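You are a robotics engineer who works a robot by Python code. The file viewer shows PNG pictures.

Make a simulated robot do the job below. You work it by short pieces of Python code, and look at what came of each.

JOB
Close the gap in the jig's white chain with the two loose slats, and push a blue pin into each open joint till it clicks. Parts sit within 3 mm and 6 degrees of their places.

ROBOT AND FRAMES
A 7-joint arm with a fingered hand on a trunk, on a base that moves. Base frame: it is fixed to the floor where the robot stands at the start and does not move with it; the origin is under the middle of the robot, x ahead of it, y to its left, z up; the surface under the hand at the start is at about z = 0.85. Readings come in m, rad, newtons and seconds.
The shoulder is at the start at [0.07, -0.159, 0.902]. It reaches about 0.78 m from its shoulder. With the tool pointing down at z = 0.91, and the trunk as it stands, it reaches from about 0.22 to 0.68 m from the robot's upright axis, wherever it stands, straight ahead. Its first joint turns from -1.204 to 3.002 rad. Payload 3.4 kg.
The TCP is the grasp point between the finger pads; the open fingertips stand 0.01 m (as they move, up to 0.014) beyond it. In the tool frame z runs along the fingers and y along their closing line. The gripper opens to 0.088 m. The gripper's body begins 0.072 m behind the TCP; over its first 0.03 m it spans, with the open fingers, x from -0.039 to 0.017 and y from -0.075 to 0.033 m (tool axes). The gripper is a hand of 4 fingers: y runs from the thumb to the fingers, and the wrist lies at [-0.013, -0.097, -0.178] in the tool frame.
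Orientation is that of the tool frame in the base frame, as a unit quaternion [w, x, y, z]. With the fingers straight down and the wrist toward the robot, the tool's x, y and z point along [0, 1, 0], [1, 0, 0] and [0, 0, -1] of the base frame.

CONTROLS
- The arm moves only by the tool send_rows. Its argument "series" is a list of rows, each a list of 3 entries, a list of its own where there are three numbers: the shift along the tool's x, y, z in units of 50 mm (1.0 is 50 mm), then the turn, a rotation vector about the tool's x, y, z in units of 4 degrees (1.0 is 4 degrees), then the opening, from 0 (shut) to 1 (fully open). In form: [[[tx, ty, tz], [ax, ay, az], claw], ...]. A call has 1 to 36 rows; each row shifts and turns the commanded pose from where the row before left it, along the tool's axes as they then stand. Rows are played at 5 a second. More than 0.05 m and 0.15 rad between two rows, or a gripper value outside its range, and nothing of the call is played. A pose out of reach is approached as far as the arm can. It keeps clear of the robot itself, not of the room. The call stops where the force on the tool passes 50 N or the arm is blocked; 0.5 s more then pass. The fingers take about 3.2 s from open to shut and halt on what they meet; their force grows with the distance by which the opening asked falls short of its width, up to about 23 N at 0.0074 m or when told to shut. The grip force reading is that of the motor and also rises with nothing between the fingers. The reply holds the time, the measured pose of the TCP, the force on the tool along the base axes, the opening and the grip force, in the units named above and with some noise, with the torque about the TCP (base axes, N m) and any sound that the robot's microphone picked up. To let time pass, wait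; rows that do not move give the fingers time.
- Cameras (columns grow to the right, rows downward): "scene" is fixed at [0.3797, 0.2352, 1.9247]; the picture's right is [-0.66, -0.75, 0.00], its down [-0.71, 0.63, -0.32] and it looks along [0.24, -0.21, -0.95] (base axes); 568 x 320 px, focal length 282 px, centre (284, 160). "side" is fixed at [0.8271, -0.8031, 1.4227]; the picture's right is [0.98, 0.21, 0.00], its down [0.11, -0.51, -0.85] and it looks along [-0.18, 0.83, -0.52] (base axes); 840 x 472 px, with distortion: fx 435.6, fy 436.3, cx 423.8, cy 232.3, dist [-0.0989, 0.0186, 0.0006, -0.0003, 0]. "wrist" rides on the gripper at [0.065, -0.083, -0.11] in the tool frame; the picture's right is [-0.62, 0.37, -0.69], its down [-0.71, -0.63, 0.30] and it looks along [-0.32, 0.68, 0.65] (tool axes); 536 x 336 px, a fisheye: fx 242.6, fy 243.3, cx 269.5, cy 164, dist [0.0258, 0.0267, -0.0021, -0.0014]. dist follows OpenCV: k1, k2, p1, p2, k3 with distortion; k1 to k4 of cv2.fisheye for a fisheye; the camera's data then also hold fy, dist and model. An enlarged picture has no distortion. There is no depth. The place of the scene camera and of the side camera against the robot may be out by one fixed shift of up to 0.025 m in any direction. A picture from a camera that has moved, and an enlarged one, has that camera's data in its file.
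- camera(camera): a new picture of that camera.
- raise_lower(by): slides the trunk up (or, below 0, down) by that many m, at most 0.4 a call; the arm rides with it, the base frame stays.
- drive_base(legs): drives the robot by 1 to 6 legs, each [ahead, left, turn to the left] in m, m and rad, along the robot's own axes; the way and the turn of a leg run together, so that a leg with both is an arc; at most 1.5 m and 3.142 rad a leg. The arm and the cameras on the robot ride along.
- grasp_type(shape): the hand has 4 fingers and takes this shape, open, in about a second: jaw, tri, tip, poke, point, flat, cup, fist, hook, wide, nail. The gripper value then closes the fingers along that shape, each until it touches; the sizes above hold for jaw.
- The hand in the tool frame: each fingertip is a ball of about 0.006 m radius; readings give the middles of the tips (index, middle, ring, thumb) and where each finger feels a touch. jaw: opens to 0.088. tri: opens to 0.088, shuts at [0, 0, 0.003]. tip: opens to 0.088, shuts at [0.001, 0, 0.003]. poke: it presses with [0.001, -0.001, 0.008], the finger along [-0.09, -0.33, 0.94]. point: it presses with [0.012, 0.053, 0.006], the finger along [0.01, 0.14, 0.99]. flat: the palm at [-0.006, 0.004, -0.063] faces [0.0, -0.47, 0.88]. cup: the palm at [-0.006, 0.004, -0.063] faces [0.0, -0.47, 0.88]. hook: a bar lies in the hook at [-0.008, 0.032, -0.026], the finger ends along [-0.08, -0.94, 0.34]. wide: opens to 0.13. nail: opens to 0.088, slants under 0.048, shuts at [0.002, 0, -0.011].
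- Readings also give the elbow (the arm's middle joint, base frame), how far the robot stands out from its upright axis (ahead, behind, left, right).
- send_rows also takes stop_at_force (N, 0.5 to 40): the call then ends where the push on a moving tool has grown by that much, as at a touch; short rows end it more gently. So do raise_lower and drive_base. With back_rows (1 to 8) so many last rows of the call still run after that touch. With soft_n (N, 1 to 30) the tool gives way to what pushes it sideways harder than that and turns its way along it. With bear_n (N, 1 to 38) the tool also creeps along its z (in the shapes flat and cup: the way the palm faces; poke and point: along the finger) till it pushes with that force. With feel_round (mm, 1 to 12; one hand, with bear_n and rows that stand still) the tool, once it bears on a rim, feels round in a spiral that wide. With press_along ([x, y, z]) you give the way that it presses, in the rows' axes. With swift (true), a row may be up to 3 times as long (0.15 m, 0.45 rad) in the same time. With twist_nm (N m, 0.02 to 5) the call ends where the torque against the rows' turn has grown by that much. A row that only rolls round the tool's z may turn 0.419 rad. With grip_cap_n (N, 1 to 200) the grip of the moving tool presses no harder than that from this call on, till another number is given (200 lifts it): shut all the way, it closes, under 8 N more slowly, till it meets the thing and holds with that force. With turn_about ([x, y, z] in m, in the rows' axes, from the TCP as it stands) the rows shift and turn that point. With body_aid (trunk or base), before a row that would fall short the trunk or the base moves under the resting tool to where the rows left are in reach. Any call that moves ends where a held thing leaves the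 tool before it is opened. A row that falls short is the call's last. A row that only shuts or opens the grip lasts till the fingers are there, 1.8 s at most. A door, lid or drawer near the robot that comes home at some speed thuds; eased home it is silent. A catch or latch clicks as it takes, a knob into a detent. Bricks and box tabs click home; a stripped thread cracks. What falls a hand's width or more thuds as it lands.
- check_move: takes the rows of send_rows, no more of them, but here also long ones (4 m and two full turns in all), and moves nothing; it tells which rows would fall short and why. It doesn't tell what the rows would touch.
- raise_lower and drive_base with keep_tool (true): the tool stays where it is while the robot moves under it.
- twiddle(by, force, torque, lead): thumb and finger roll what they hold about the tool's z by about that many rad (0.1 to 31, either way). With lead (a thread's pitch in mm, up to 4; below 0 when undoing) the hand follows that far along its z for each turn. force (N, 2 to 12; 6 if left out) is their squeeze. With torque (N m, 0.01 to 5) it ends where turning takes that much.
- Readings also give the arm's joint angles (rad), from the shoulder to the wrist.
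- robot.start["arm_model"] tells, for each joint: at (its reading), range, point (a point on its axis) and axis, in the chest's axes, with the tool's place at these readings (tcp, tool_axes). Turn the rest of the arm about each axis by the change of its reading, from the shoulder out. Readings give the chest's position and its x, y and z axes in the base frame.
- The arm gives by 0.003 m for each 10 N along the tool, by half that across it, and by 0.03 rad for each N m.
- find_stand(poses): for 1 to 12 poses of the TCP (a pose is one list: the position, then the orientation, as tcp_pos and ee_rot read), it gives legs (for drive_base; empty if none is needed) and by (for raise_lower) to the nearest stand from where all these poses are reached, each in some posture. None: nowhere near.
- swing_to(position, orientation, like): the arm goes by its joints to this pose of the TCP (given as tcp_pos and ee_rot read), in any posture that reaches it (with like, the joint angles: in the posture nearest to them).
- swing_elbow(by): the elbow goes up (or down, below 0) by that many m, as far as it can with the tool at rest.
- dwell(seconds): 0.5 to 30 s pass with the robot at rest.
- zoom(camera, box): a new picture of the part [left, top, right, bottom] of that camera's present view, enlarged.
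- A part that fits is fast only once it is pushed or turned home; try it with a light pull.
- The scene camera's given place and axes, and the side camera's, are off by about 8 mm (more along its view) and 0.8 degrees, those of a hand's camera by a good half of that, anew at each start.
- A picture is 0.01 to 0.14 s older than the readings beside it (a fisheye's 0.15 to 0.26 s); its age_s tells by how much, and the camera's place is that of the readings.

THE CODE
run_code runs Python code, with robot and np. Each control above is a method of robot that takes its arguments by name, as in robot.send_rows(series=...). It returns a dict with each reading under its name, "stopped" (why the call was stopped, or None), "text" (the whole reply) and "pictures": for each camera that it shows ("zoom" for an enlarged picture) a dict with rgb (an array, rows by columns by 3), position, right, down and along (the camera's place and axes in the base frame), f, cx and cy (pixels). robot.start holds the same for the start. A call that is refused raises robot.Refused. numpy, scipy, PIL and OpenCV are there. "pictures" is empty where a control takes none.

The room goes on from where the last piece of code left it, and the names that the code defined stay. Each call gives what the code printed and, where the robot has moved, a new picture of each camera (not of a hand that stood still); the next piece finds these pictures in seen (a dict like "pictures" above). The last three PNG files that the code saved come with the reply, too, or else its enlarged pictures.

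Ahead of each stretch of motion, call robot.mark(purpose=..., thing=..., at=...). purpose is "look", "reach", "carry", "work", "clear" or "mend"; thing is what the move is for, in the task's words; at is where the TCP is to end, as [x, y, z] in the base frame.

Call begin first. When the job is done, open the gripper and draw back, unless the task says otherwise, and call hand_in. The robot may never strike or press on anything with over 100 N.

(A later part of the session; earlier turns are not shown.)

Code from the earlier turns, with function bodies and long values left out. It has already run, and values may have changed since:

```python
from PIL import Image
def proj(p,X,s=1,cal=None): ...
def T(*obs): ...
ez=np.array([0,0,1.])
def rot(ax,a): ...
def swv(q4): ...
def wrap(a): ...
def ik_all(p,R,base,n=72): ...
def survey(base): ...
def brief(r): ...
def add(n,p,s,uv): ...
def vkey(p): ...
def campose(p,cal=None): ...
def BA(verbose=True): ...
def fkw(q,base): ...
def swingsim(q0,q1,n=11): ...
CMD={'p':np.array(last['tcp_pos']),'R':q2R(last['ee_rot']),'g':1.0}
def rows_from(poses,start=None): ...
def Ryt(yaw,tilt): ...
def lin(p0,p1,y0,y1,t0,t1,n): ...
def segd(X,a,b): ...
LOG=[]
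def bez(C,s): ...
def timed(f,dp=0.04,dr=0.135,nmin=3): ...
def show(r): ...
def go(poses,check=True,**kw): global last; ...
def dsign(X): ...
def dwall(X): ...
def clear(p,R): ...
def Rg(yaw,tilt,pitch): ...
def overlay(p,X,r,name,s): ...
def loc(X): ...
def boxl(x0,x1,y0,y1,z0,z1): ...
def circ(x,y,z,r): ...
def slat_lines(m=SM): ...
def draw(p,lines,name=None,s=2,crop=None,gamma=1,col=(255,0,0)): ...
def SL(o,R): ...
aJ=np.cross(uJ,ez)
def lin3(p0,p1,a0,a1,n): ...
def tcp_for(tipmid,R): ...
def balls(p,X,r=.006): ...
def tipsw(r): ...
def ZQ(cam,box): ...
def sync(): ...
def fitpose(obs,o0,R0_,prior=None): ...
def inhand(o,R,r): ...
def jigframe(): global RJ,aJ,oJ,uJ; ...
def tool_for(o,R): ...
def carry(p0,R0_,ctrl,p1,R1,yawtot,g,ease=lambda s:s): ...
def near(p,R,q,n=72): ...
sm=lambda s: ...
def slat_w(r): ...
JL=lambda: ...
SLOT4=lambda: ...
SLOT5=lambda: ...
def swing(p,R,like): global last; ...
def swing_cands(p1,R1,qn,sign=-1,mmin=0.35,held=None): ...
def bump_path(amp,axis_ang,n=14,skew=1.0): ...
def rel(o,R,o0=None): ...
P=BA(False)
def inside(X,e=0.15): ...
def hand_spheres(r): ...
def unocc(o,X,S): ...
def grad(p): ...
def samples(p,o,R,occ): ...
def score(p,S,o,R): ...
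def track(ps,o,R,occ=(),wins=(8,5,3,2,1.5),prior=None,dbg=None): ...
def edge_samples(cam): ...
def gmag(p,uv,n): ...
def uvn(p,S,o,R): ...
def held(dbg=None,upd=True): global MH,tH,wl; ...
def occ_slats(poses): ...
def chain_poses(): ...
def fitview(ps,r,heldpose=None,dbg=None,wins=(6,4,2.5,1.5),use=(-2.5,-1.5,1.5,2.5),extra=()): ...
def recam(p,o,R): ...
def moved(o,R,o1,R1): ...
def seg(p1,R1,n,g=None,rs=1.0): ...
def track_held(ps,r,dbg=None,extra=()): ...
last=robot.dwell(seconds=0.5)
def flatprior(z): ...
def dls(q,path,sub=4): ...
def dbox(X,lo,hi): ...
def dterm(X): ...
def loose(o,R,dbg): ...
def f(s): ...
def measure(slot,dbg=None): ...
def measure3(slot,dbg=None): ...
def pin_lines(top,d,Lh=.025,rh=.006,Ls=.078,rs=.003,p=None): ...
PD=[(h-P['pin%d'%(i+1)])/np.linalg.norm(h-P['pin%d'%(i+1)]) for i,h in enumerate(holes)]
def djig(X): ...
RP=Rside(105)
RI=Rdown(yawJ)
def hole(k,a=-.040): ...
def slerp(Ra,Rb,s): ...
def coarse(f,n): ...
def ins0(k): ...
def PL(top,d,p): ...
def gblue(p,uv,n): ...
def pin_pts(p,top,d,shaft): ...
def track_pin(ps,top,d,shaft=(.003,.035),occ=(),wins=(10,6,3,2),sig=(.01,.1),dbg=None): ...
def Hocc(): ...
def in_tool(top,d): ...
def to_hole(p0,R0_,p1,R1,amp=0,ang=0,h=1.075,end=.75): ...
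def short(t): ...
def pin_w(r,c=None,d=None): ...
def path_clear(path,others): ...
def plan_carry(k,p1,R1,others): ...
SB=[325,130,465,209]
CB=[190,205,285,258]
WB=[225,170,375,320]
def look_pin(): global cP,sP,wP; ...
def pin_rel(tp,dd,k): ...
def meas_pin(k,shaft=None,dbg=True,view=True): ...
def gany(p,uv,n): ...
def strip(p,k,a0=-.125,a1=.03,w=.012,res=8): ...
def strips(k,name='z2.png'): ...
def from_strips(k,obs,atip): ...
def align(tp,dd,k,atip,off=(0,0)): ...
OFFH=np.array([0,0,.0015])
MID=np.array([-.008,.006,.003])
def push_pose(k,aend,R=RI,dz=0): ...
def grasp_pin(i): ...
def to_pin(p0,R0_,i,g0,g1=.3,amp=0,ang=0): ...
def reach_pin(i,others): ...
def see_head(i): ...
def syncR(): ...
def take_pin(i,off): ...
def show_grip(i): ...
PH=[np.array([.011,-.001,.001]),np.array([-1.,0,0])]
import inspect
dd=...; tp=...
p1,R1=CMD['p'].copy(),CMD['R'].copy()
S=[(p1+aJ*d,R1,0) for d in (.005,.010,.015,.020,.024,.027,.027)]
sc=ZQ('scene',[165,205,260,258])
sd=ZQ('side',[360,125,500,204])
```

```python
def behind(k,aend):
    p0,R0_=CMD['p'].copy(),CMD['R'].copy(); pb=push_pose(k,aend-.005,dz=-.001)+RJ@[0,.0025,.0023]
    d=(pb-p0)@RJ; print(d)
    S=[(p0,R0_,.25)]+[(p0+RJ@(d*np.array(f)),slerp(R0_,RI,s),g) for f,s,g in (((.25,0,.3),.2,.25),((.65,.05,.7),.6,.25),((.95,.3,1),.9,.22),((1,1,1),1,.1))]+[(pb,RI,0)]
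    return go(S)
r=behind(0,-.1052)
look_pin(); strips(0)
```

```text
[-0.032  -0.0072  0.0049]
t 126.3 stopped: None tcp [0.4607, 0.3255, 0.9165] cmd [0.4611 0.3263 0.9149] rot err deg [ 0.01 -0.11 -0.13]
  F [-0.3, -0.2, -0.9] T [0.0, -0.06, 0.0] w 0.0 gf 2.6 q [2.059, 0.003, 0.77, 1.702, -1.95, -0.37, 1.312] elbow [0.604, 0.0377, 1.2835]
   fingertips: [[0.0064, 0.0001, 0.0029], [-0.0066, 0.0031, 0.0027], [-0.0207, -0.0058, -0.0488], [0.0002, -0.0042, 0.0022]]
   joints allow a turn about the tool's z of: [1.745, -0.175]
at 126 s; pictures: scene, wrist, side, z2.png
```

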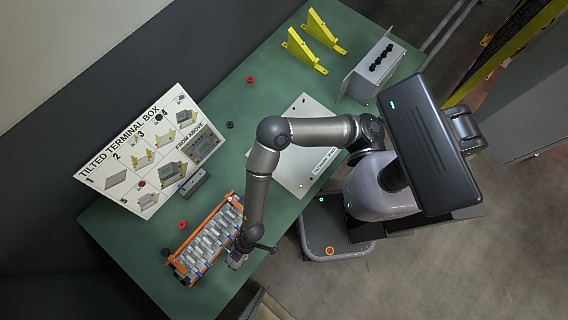

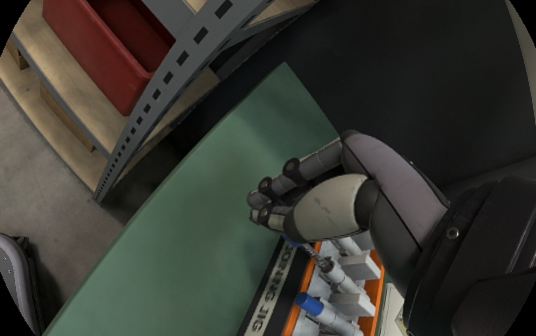

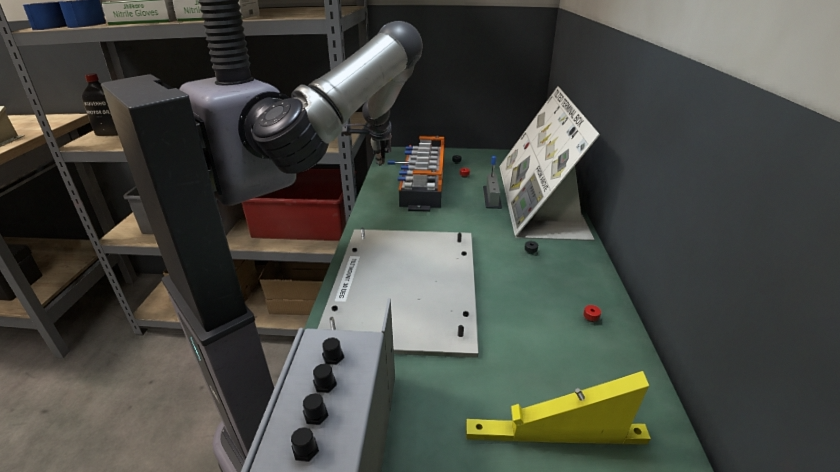

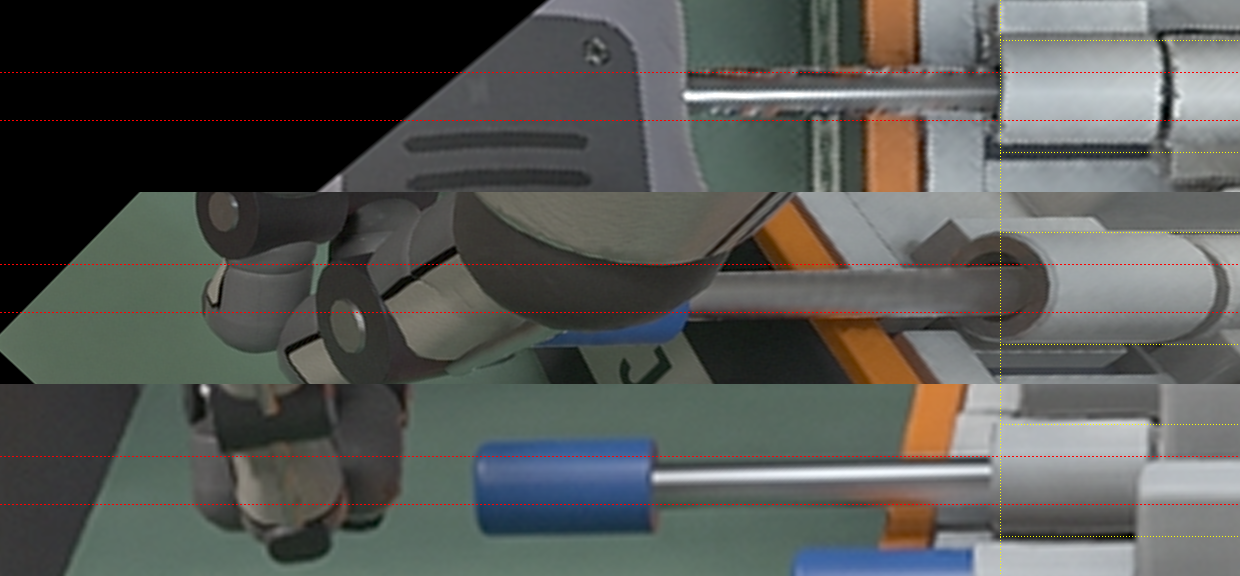

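```python
p0=CMD['p'].copy()
S=[(p0+aJ*.004-ez*.0018,RI,0)]+[(p0+aJ*d-ez*(.0027-.0008*min(1,d/.04)),RI,0) for d in list(np.arange(.007,.0531,.003))+[.0545,.0565,.0585,.0585]]
r=go(S,stop_at_force=20); print(r['text'][-400:])
look_pin(); strips(0)
```

```text
t 132.8 stopped: None tcp [0.5126, 0.3324, 0.9131] cmd [0.5189 0.335  0.913 ] rot err deg [0.1  0.24 0.1 ]
  F [-7.8, -1.4, 0.5] T [0.0, 0.0, 0.03] w 0.0 gf 2.9 q [2.08, 0.038, 0.648, 1.63, -1.716, -0.216, 1.044] elbow [0.6131, 0.03, 1.2889]
   fingertips: [[0.0082, 0.0008, 0.0038], [-0.0071, 0.0039, 0.0045], [-0.0217, -0.0055, -0.0478], [-0.0003, -0.0037, 0.0027]]
   touch: [-, [-0.0103, 0.0055, 0.0033], -, -]
   joints allow a turn about the tool's z of: [0.0, 0.0]
ngles: [2.08, 0.038, 0.648, 1.63, -1.716, -0.216, 1.044]
elbow: [0.6131, 0.03, 1.2889]
joints allow a turn about the tool's z of: [0.0, 0.0]
trunk travel left (down, up): [-0.793, 0.047]
robot x, y, heading: [0.298, -0.1482, 0.962]
stands out: [0.563, 0.23, 0.26, 0.249]
chest position: [0.2992, -0.1492, 1.1692]
chest axes: [[0.5736, 0.8191, 0.0005], [-0.8191, 0.5736, -0.0008], [-0.0009, 0.0, 1.0]]
at 133 s; pictures: scene, wrist, side, z2.png
```

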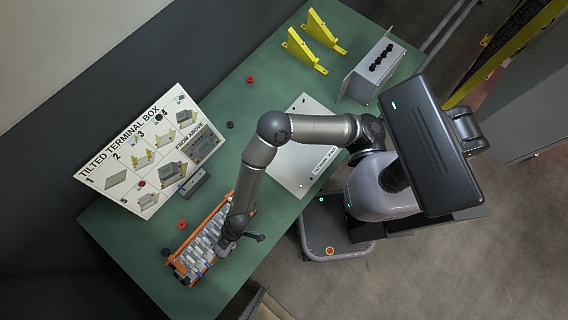

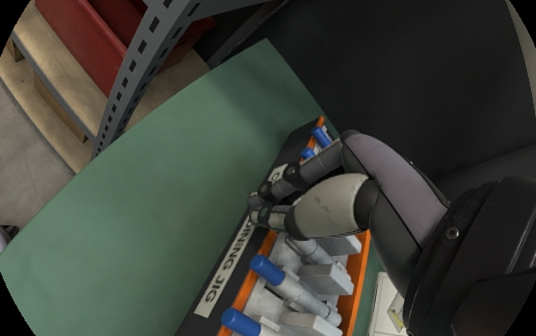

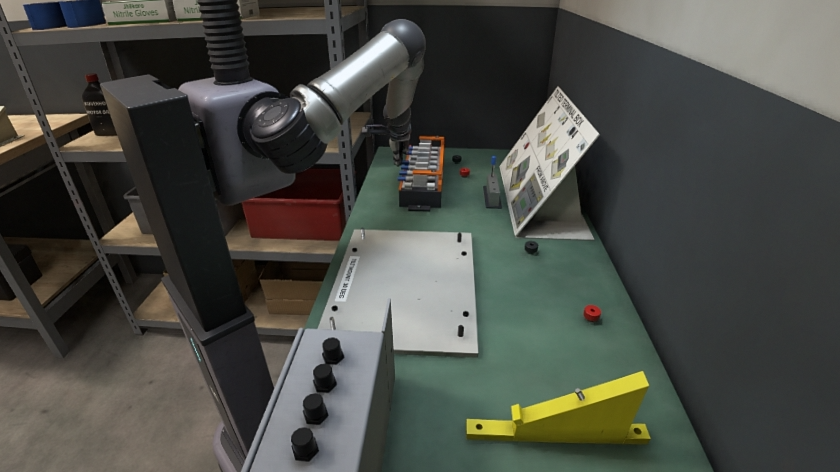

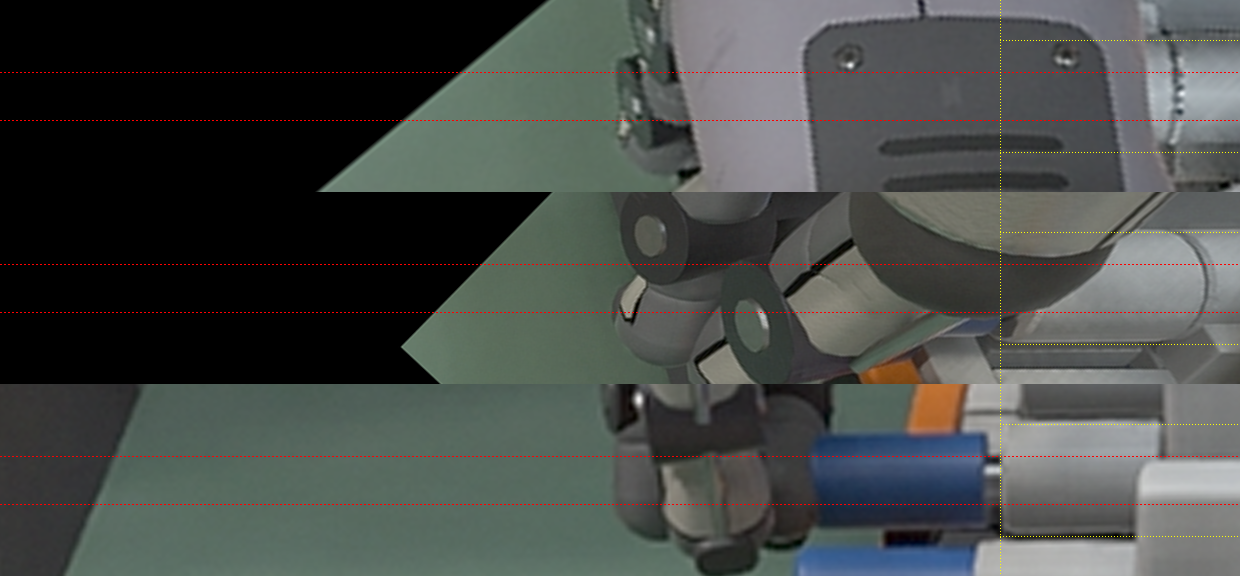

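```python
p0=CMD['p'].copy()
S=[(p0+aJ*d,RI,0) for d in (.0015,.003,.004,.004)]
r=go(S,stop_at_force=14); print([l for l in r['text'].split('\n') if 'heard' in l])
look_pin(); strips(0)
```

```text
t 135.9 stopped: None tcp [0.5164, 0.3335, 0.9143] cmd [0.5229 0.3356 0.913 ] rot err deg [0.09 0.35 0.22]
  F [-10.9, -2.2, 0.6] T [0.0, 0.04, 0.05] w 0.0 gf 2.6 q [2.08, 0.042, 0.641, 1.621, -1.672, -0.206, 0.995] elbow [0.6139, 0.0316, 1.2878]
   fingertips: [[0.0082, 0.0008, 0.0038], [-0.0071, 0.0039, 0.0045], [-0.0217, -0.0055, -0.0478], [-0.0003, -0.0037, 0.0027]]
   touch: [-, [-0.0095, 0.0046, 0.0024], -, -]
   joints allow a turn about the tool's z of: [0.0, 0.0]
   heard: snap
['heard: snap']
at 136 s; pictures: scene, wrist, side, z2.png
```

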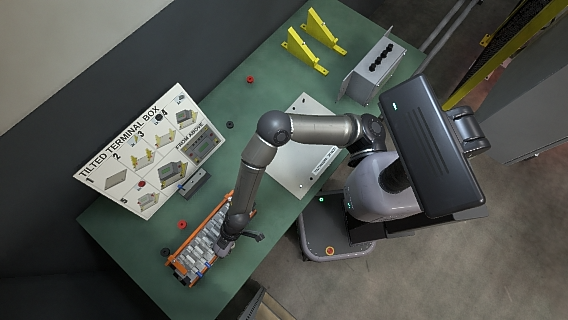

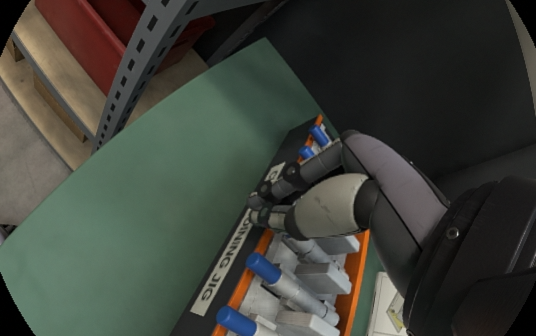

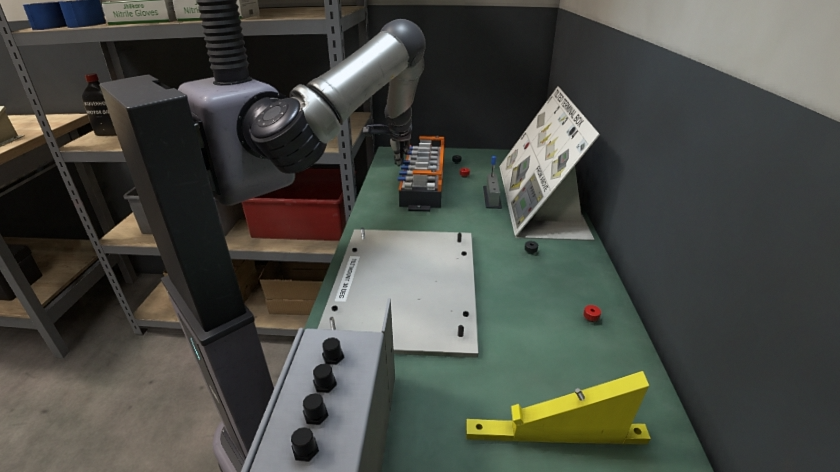

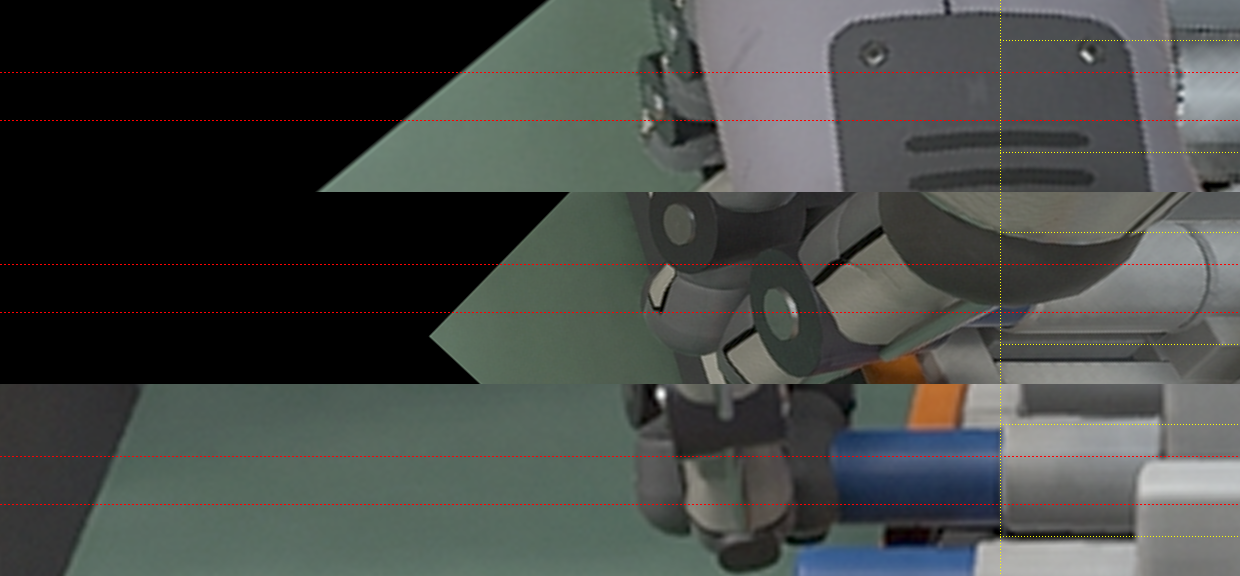

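```python
GP=np.array([-.0003,0,.0035])
src=inspect.getsource(reach_pin).replace("aJ*.009","aJ*.013").replace("if t=='OK': break","if t=='OK': break\n    assert t=='OK'")
exec(src)
r=reach_pin(3,[])
tp,dd=see_head(3)
```

```text
pin fit [64, 63] 0.17
pin moved by [-0.0196  0.1265  0.877 ]
0 0 row 18: joint 3, 5 at its end (1 is at t [ 0.28  0.49  2.57  1.51 -2.86 -0.08  1.88] [ 0.6207 -0.173   0.934 ] elbow-box 0.10430248322600696 0.9340459799050389
8 0 OK [ 0.63  0.77  2.19  1.43 -1.18  0.35  0.6 ] [ 0.6974 -0.1684  1.0063] elbow-box 0.11463730061629032 1.0062631776277935
[0.0254 0.0401 0.0094]
t 143.5 stopped: None tcp [0.7957, 0.3069, 0.9475] cmd [0.7953 0.3087 0.9471] rot err deg [ 0.24 -0.08  0.17]
  F [-0.2, 0.1, 0.5] T [0.01, 0.0, 0.0] w 0.0256 gf 0.0 q [0.644, 0.785, 2.168, 1.449, -1.176, 0.361, 0.614] elbow [0.702, -0.1682, 1.0074]
   fingertips: [[0.0065, 0.019, 0.0031], [-0.0073, 0.0186, 0.0028], [-0.021, -0.0053, -0.0463], [-0.0003, -0.0196, 0.0028]]
   joints allow a turn about the tool's z of: [1.047, -1.222]
pin fit [51] 0.13
[1.3233 0.0061 2.7847] (array([-1.3746,  0.212 , 20.6727]), array([-0.9999, -0.0051, -0.009 ]))
at 144 s; pictures: scene, wrist, side, z1.png, z2.png
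```

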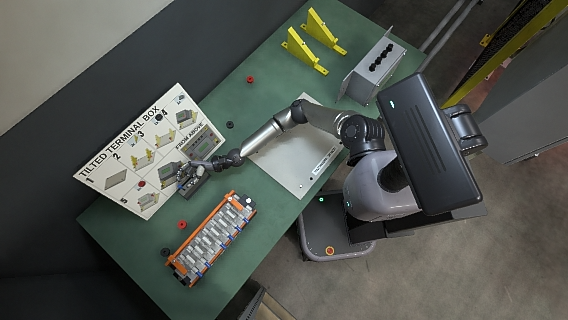

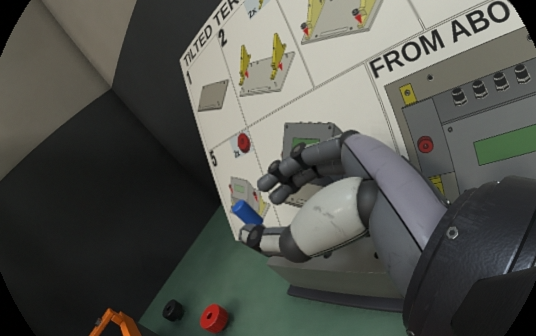

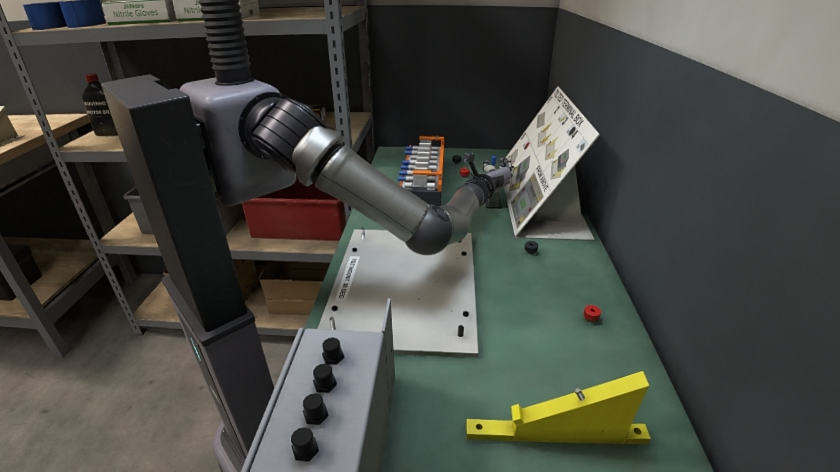

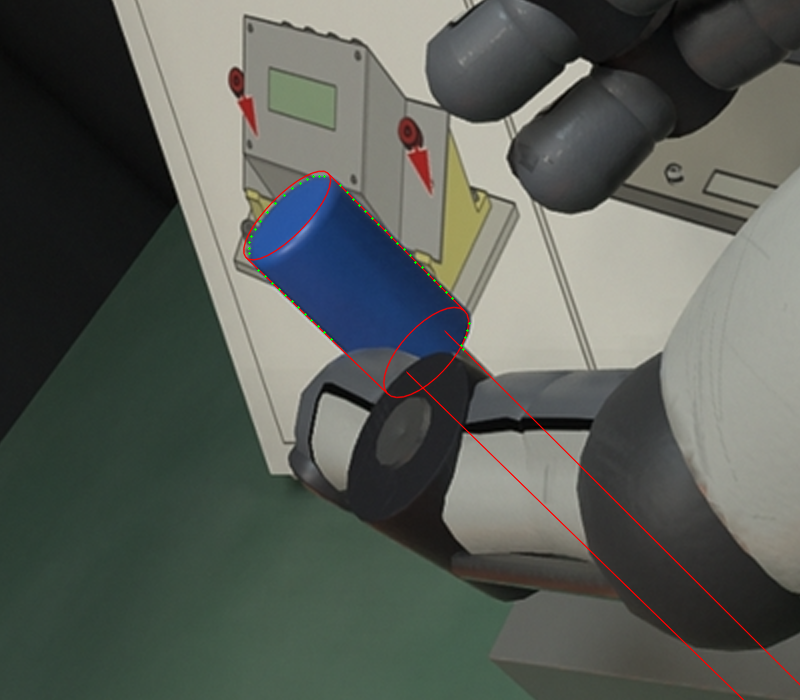

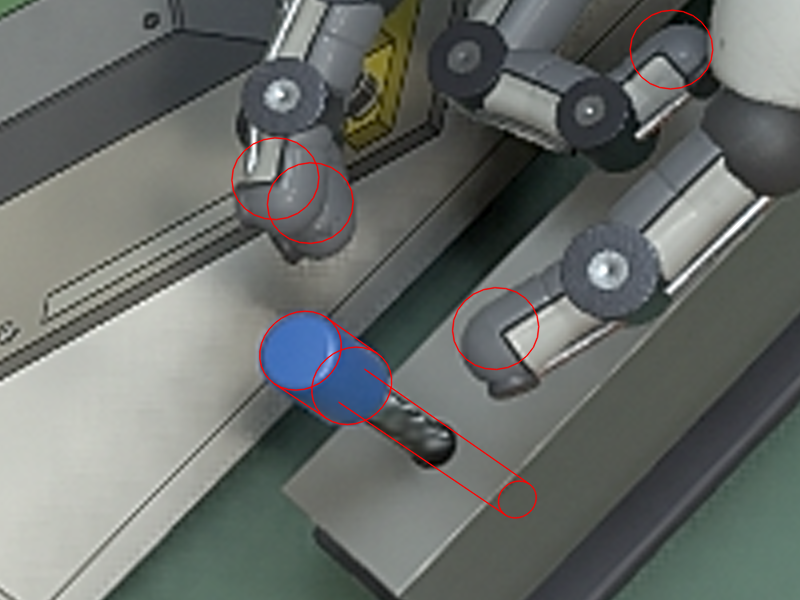

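```python
GP=np.array([-.0003,0,.004])
i=3; syncR(); tp=P['pin3']+np.array([1.2,0,3.0])/1000; dd=PD[2]; g=tp+dd*.011-RP@GP
r=go(seg(g,RP,3)+[(g,RP,CMD['g'])],stop_at_force=4); assert not r['stopped']
w=ZQ('wrist',[200,140,330,270]); tp2,dd2=track_pin([w],tp,dd,shaft=(.003,.004),occ=Hocc(),sig=(.0007,.005))
c=campose(w)[0]; rayd=tp2+dd2*.011-c; rayd/=np.linalg.norm(rayd); tp3=tp2-rayd*((tp2-tp)@rayd); print(in_tool(tp2,dd2),in_tool(tp3,dd2))
e=tp3+dd*.011-RP@GP-last['tcp_pos']; print('corr',e*1000, e@RP*1000)
show_grip(3)
sc=ZQ('scene',[160,145,255,198]); u,v=proj(sc,P['pin3'],4).astype(int); draw(sc,balls(sc,tipsw(last))+PL(P['pin3'],PD[2],sc),'z3.png',4,(u-300,v-350,u+500,v+250),gamma=.8)
```

```text
t 145.3 stopped: None tcp [0.7902, 0.3227, 0.9473] cmd [0.7914 0.3231 0.9467] rot err deg [-0.03  0.23  0.29]
  F [-0.4, -0.6, -0.1] T [0.01, 0.0, 0.0] w 0.0256 gf 0.1 q [0.684, 0.735, 2.145, 1.398, -1.14, 0.356, 0.576] elbow [0.6949, -0.1558, 1.0054]
   fingertips: [[0.0065, 0.019, 0.0031], [-0.0073, 0.0186, 0.0028], [-0.021, -0.0053, -0.0463], [-0.0003, -0.0196, 0.0028]]
   joints allow a turn about the tool's z of: [1.047, -1.222]
pin fit [56] 0.1
(array([-1.2482,  0.8843,  4.1631]), array([-1.    ,  0.0019, -0.0057])) (array([-1.2253,  0.8559,  4.125 ]), array([-1.    ,  0.0019, -0.0057]))
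corr [ 0.7492  0.3445 -0.9264] [-0.9264  0.8129  0.1388]
at 145 s; pictures: scene, wrist, side, z1.png, z2.png, z3.png
```

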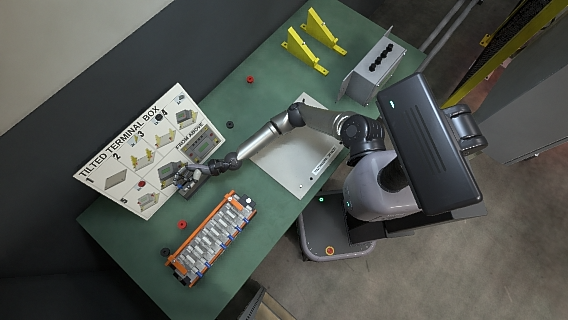

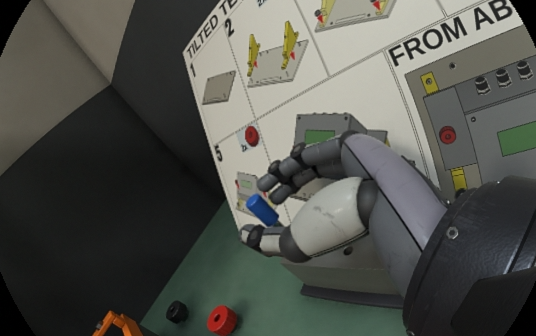

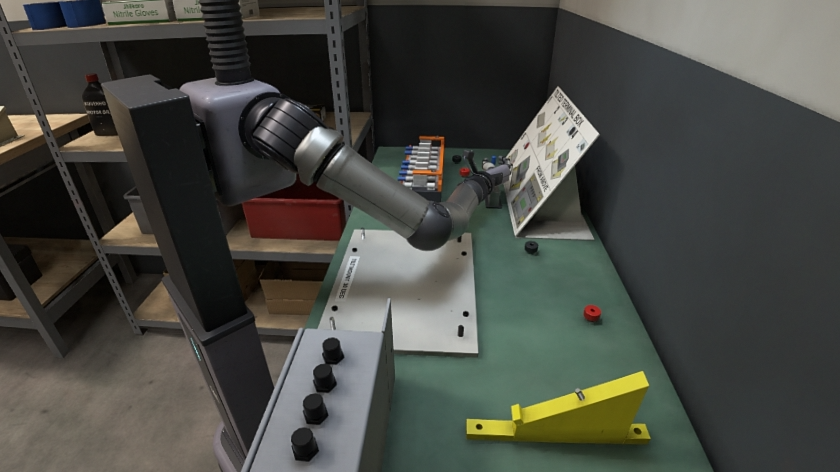

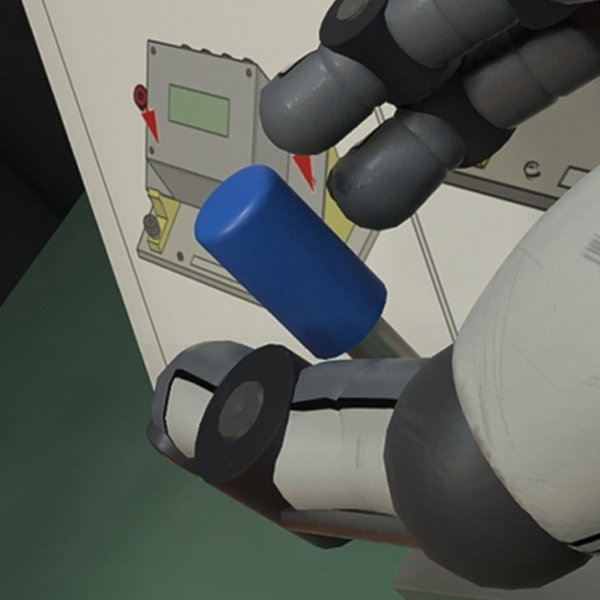

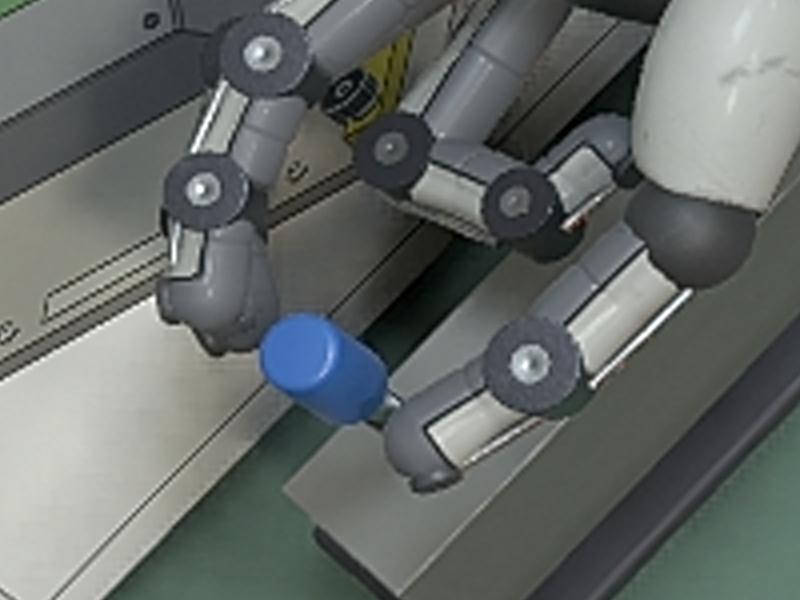

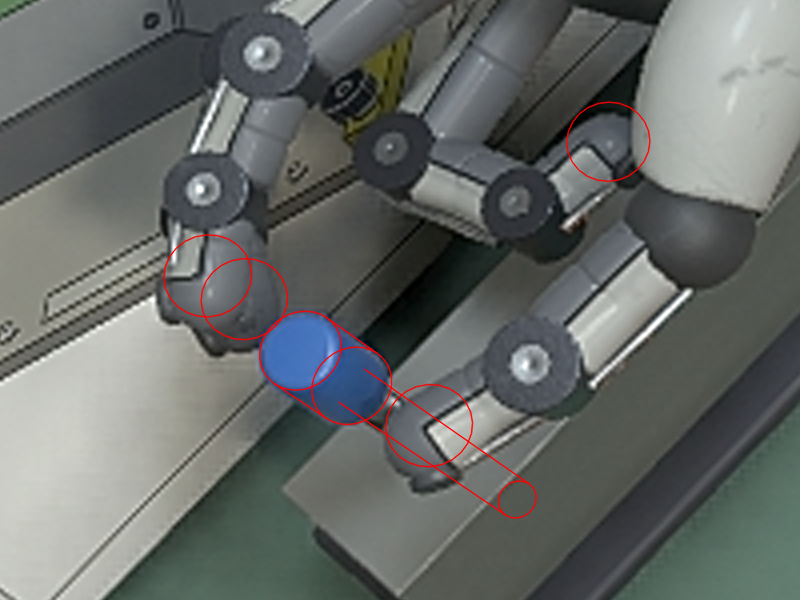

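```python
g=CMD['p']+e*.6
r=go([(g,RP,.22),(g,RP,0),(g,RP,0)],grip_cap_n=10)
show_grip(3)
```

```text
t 147.8 stopped: None tcp [0.7904, 0.3229, 0.9474] cmd [0.7918 0.3233 0.9462] rot err deg [-0.03  0.23  0.29]
  F [-0.2, 0.5, 0.5] T [0.04, 0.0, -0.03] w 0.0084 gf 10.2 q [0.684, 0.735, 2.145, 1.398, -1.14, 0.356, 0.576] elbow [0.6949, -0.1558, 1.0054]
   mean force: [0.33, -0.23, -0.26]
   fingertips: [[0.007, 0.0096, 0.0039], [-0.0085, 0.0099, 0.0038], [-0.0203, -0.005, -0.0517], [0.0004, -0.0098, 0.0014]]
   touch: [[0.0072, 0.0054, 0.0035], [-0.0077, 0.0059, 0.003], -, [0.0, -0.006, 0.0025]]
   joints allow a turn about the tool's z of: [1.047, -1.222]
at 148 s; pictures: scene, wrist, side, z1.png, z2.png
```

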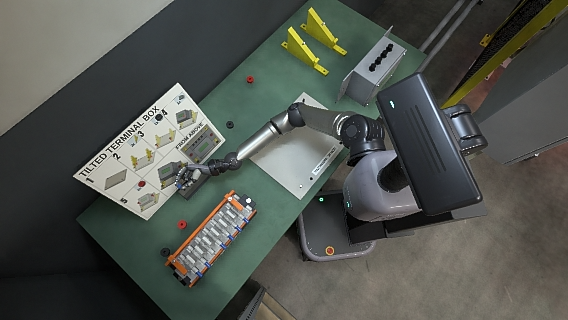

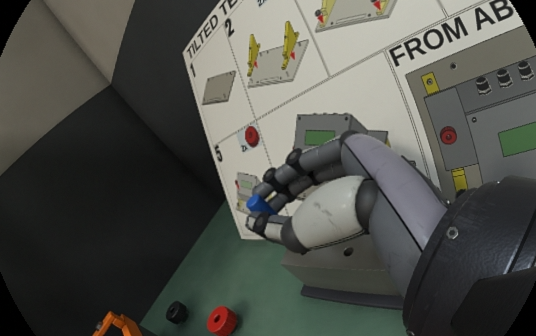

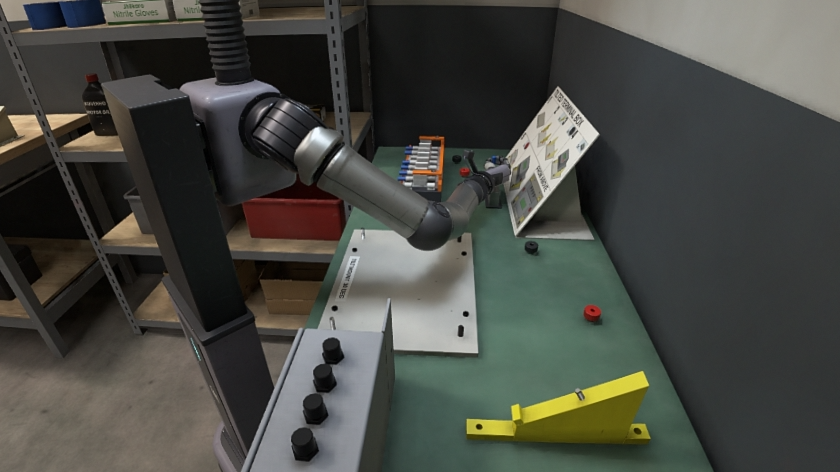

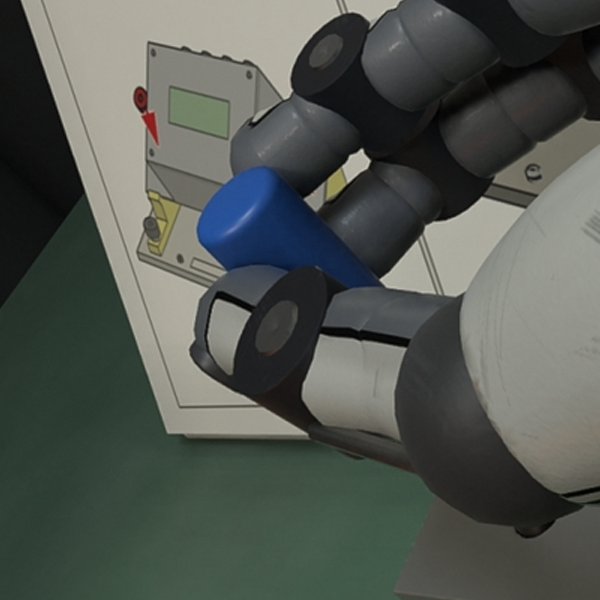

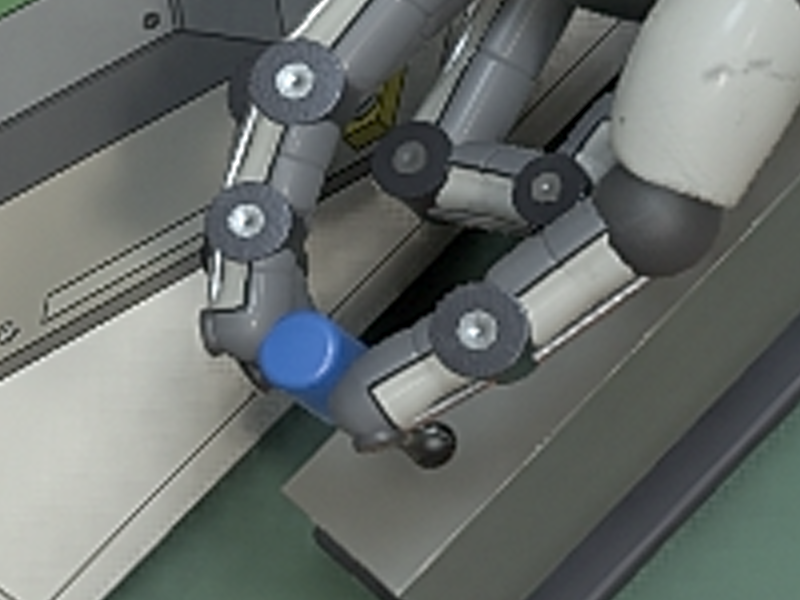

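```python
GP=np.array([-.001,0,.003]); PH[0]=np.array([.010,0,.003]); PH[1]=np.array([-1.,0,0])
robot.mark(purpose='carry',thing='third blue pin',at=(ins0(1)+[0,0,.002]).tolist())
g=CMD['p'].copy()
r=go([(g+[0,0,h],RP,0) for h in (.005,.013,.025,.039,.053)],stop_at_force=5)
draw(ZQ('wrist',[200,140,360,300]),[],'z1.png',1.5)
draw(ZQ('side',[430,120,570,199]),[],'z2.png',1.5)
```

```text
t 150.5 stopped: None tcp [0.792, 0.3231, 0.9985] cmd [0.7918 0.3233 0.9992] rot err deg [-0.03  0.23  0.29]
  F [-0.6, -0.5, 0.9] T [-0.01, 0.01, -0.02] w 0.0085 gf 10.4 q [0.831, 0.836, 2.033, 1.534, -0.785, 0.407, 0.346] elbow [0.7179, -0.1594, 1.0382]
   fingertips: [[0.007, 0.0096, 0.0039], [-0.0085, 0.0099, 0.0038], [-0.0217, -0.0042, -0.0546], [0.0004, -0.0098, 0.0014]]
   touch: [[0.0071, 0.0058, 0.0035], [-0.0079, 0.0066, 0.0034], -, [-0.0006, -0.0055, 0.0014]]
   joints allow a turn about the tool's z of: [0.873, -1.571]
at 151 s; pictures: scene, wrist, side, z1.png, z2.png
```

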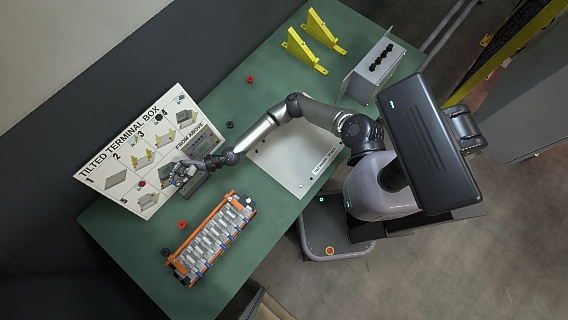

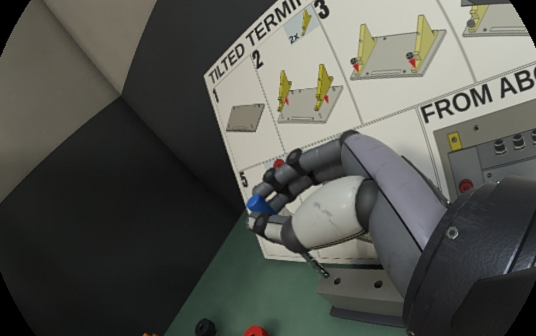

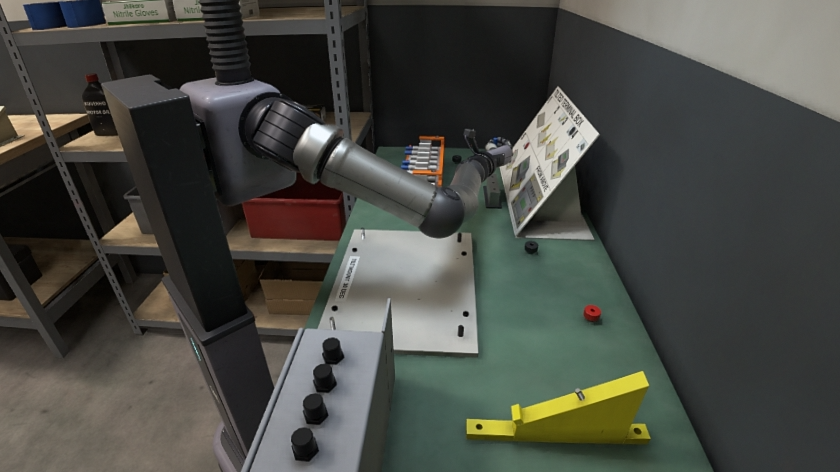

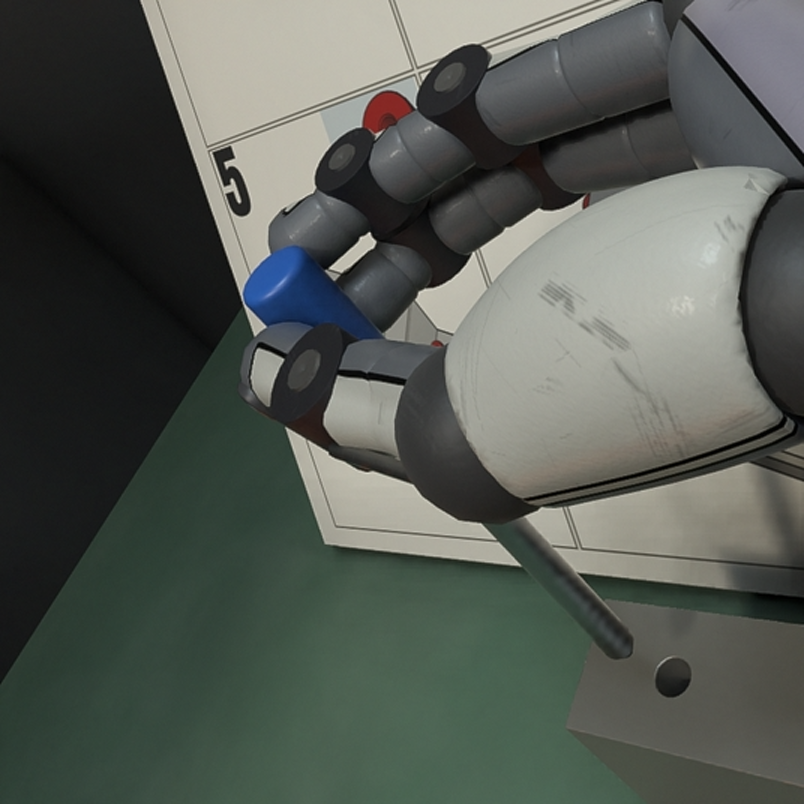

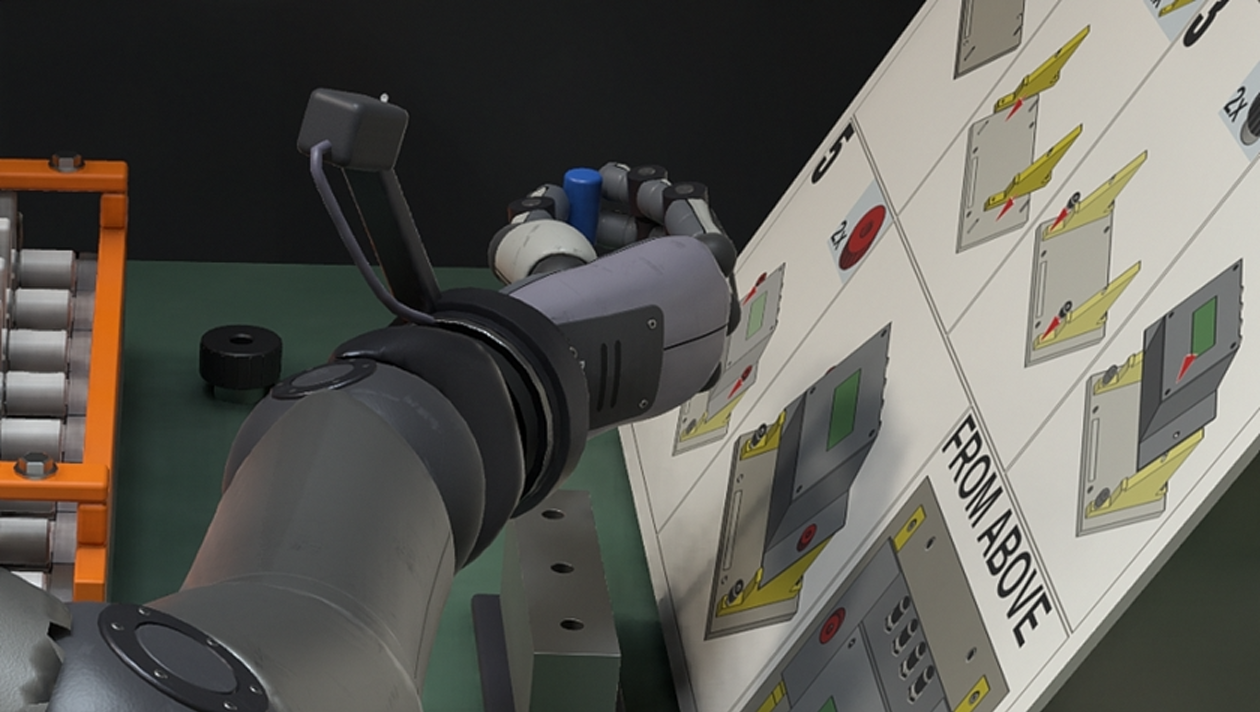

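```python
sc=ZQ('scene',[165,205,260,258]); sc2=ZQ('scene',[160,225,255,278]); draw(sc2,[],'z1.png',2)
Image.fromarray(np.vstack([strip(sc2,k,-.03,.10) for k in (1,0)]+[strip(sc,-1,-.03,.10)])).save('z2.png')
p1=ins0(1)+[0,0,.001]
path=plan_carry(1,p1,RI,[]); print(len(path))
```

```text
0 0 OK [ 2.22 -0.4   0.44  1.48  0.31 -0.04 -0.5 ] 0.0 [0.5  0.06 1.3 ]
6 0 OK [ 2.21 -0.4   0.45  1.48 -0.09 -0.04 -0.11] 0.0 [0.5  0.06 1.3 ]
6 90 OK [ 2.22 -0.4   0.45  1.48  0.01 -0.04 -0.21] 0.0 [0.5  0.06 1.3 ]
12 0 OK [ 2.2  -0.4   0.47  1.48 -0.58 -0.04  0.36] 0.0 [0.5  0.07 1.3 ]
12 90 OK [ 2.21 -0.4   0.46  1.48 -0.43 -0.04  0.22] 0.0 [0.5  0.07 1.3 ]
12 45 OK [ 1.95 -0.09  0.84  1.48 -1.73 -0.42  1.06] 0.32 [0.58 0.06 1.26]
[  60.   38.   57.   70. 1000.] [20. -2. -4.]
21
at 151 s; pictures: scene, wrist, side, z1.png, z2.png
```

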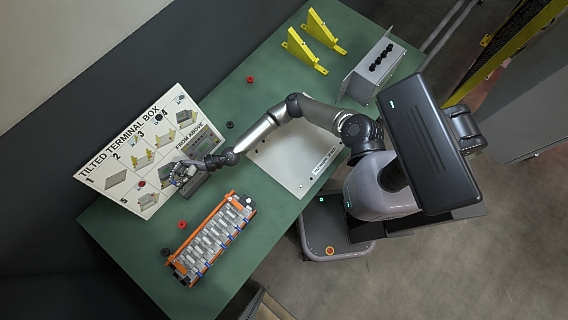

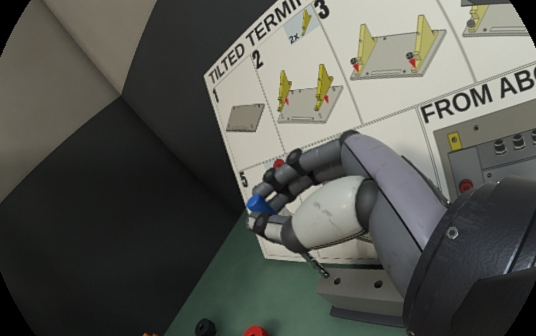

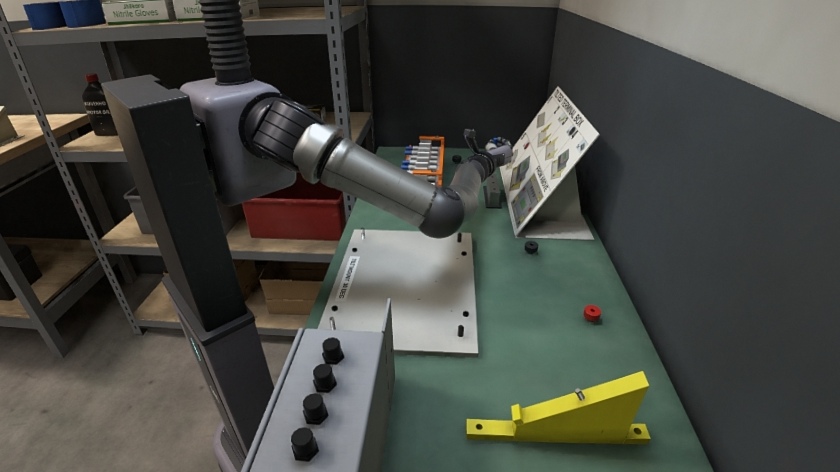

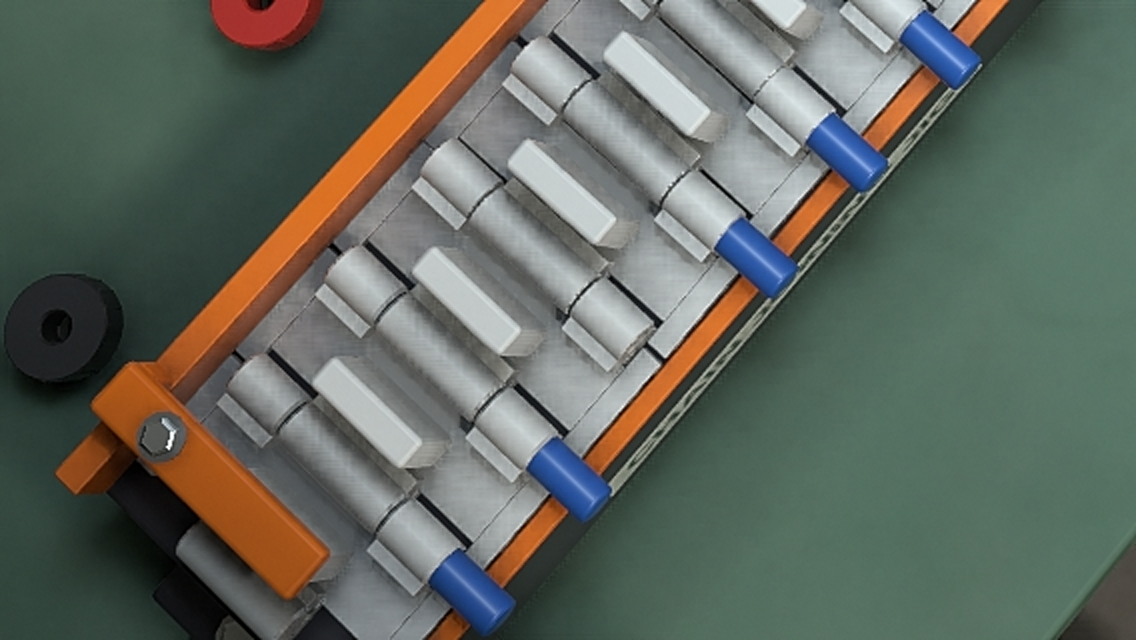

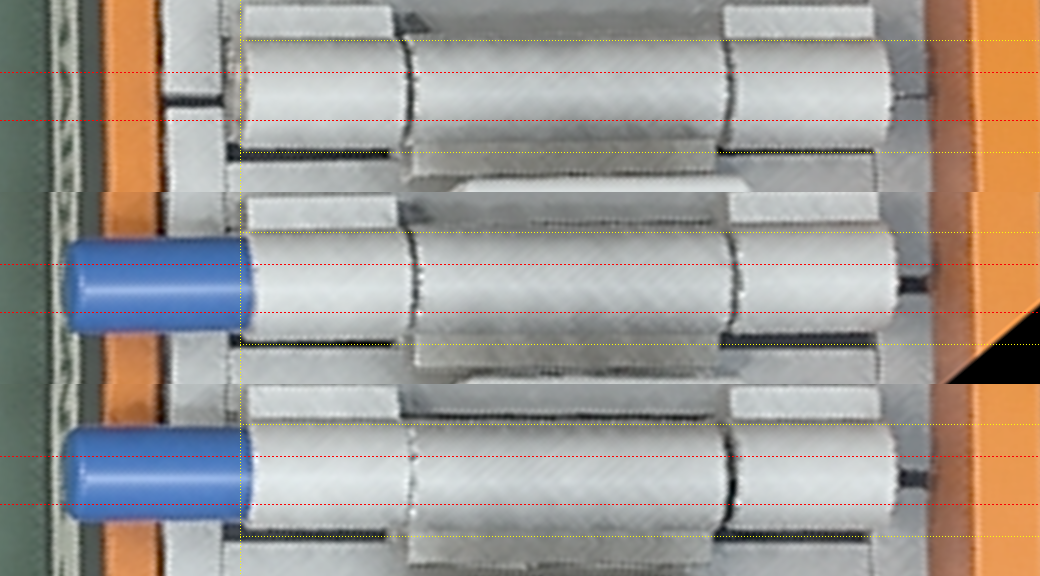

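```python
r=go(path+[path[-1]])
print(CB,SB,WB)
CB=[CB[0]-4,CB[1]+14,CB[2]-4,CB[3]+14]
look_pin(); strips(1)
```

```text
t 155.9 stopped: None tcp [0.437, 0.3661, 0.9121] cmd [0.4378 0.3648 0.9131] rot err deg [-0.24  0.1  -0.24]
  F [0.4, 0.8, 0.0] T [0.01, 0.02, -0.03] w 0.0081 gf 9.6 q [2.166, -0.346, 0.538, 1.477, -1.239, -0.112, 0.937] elbow [0.5103, 0.0647, 1.2929]
   fingertips: [[0.0071, 0.0083, 0.0029], [-0.0085, 0.0099, 0.0038], [-0.0217, -0.0042, -0.0546], [0.0004, -0.0098, 0.0014]]
   touch: [[0.0072, 0.0061, 0.0022], [-0.008, 0.0063, 0.0031], -, [0.0004, -0.0063, 0.0039]]
   joints allow a turn about the tool's z of: [0.0, -0.175]
[190, 205, 285, 258] [325, 130, 465, 209] [225, 170, 375, 320]
at 156 s; pictures: scene, wrist, side, z2.png
```

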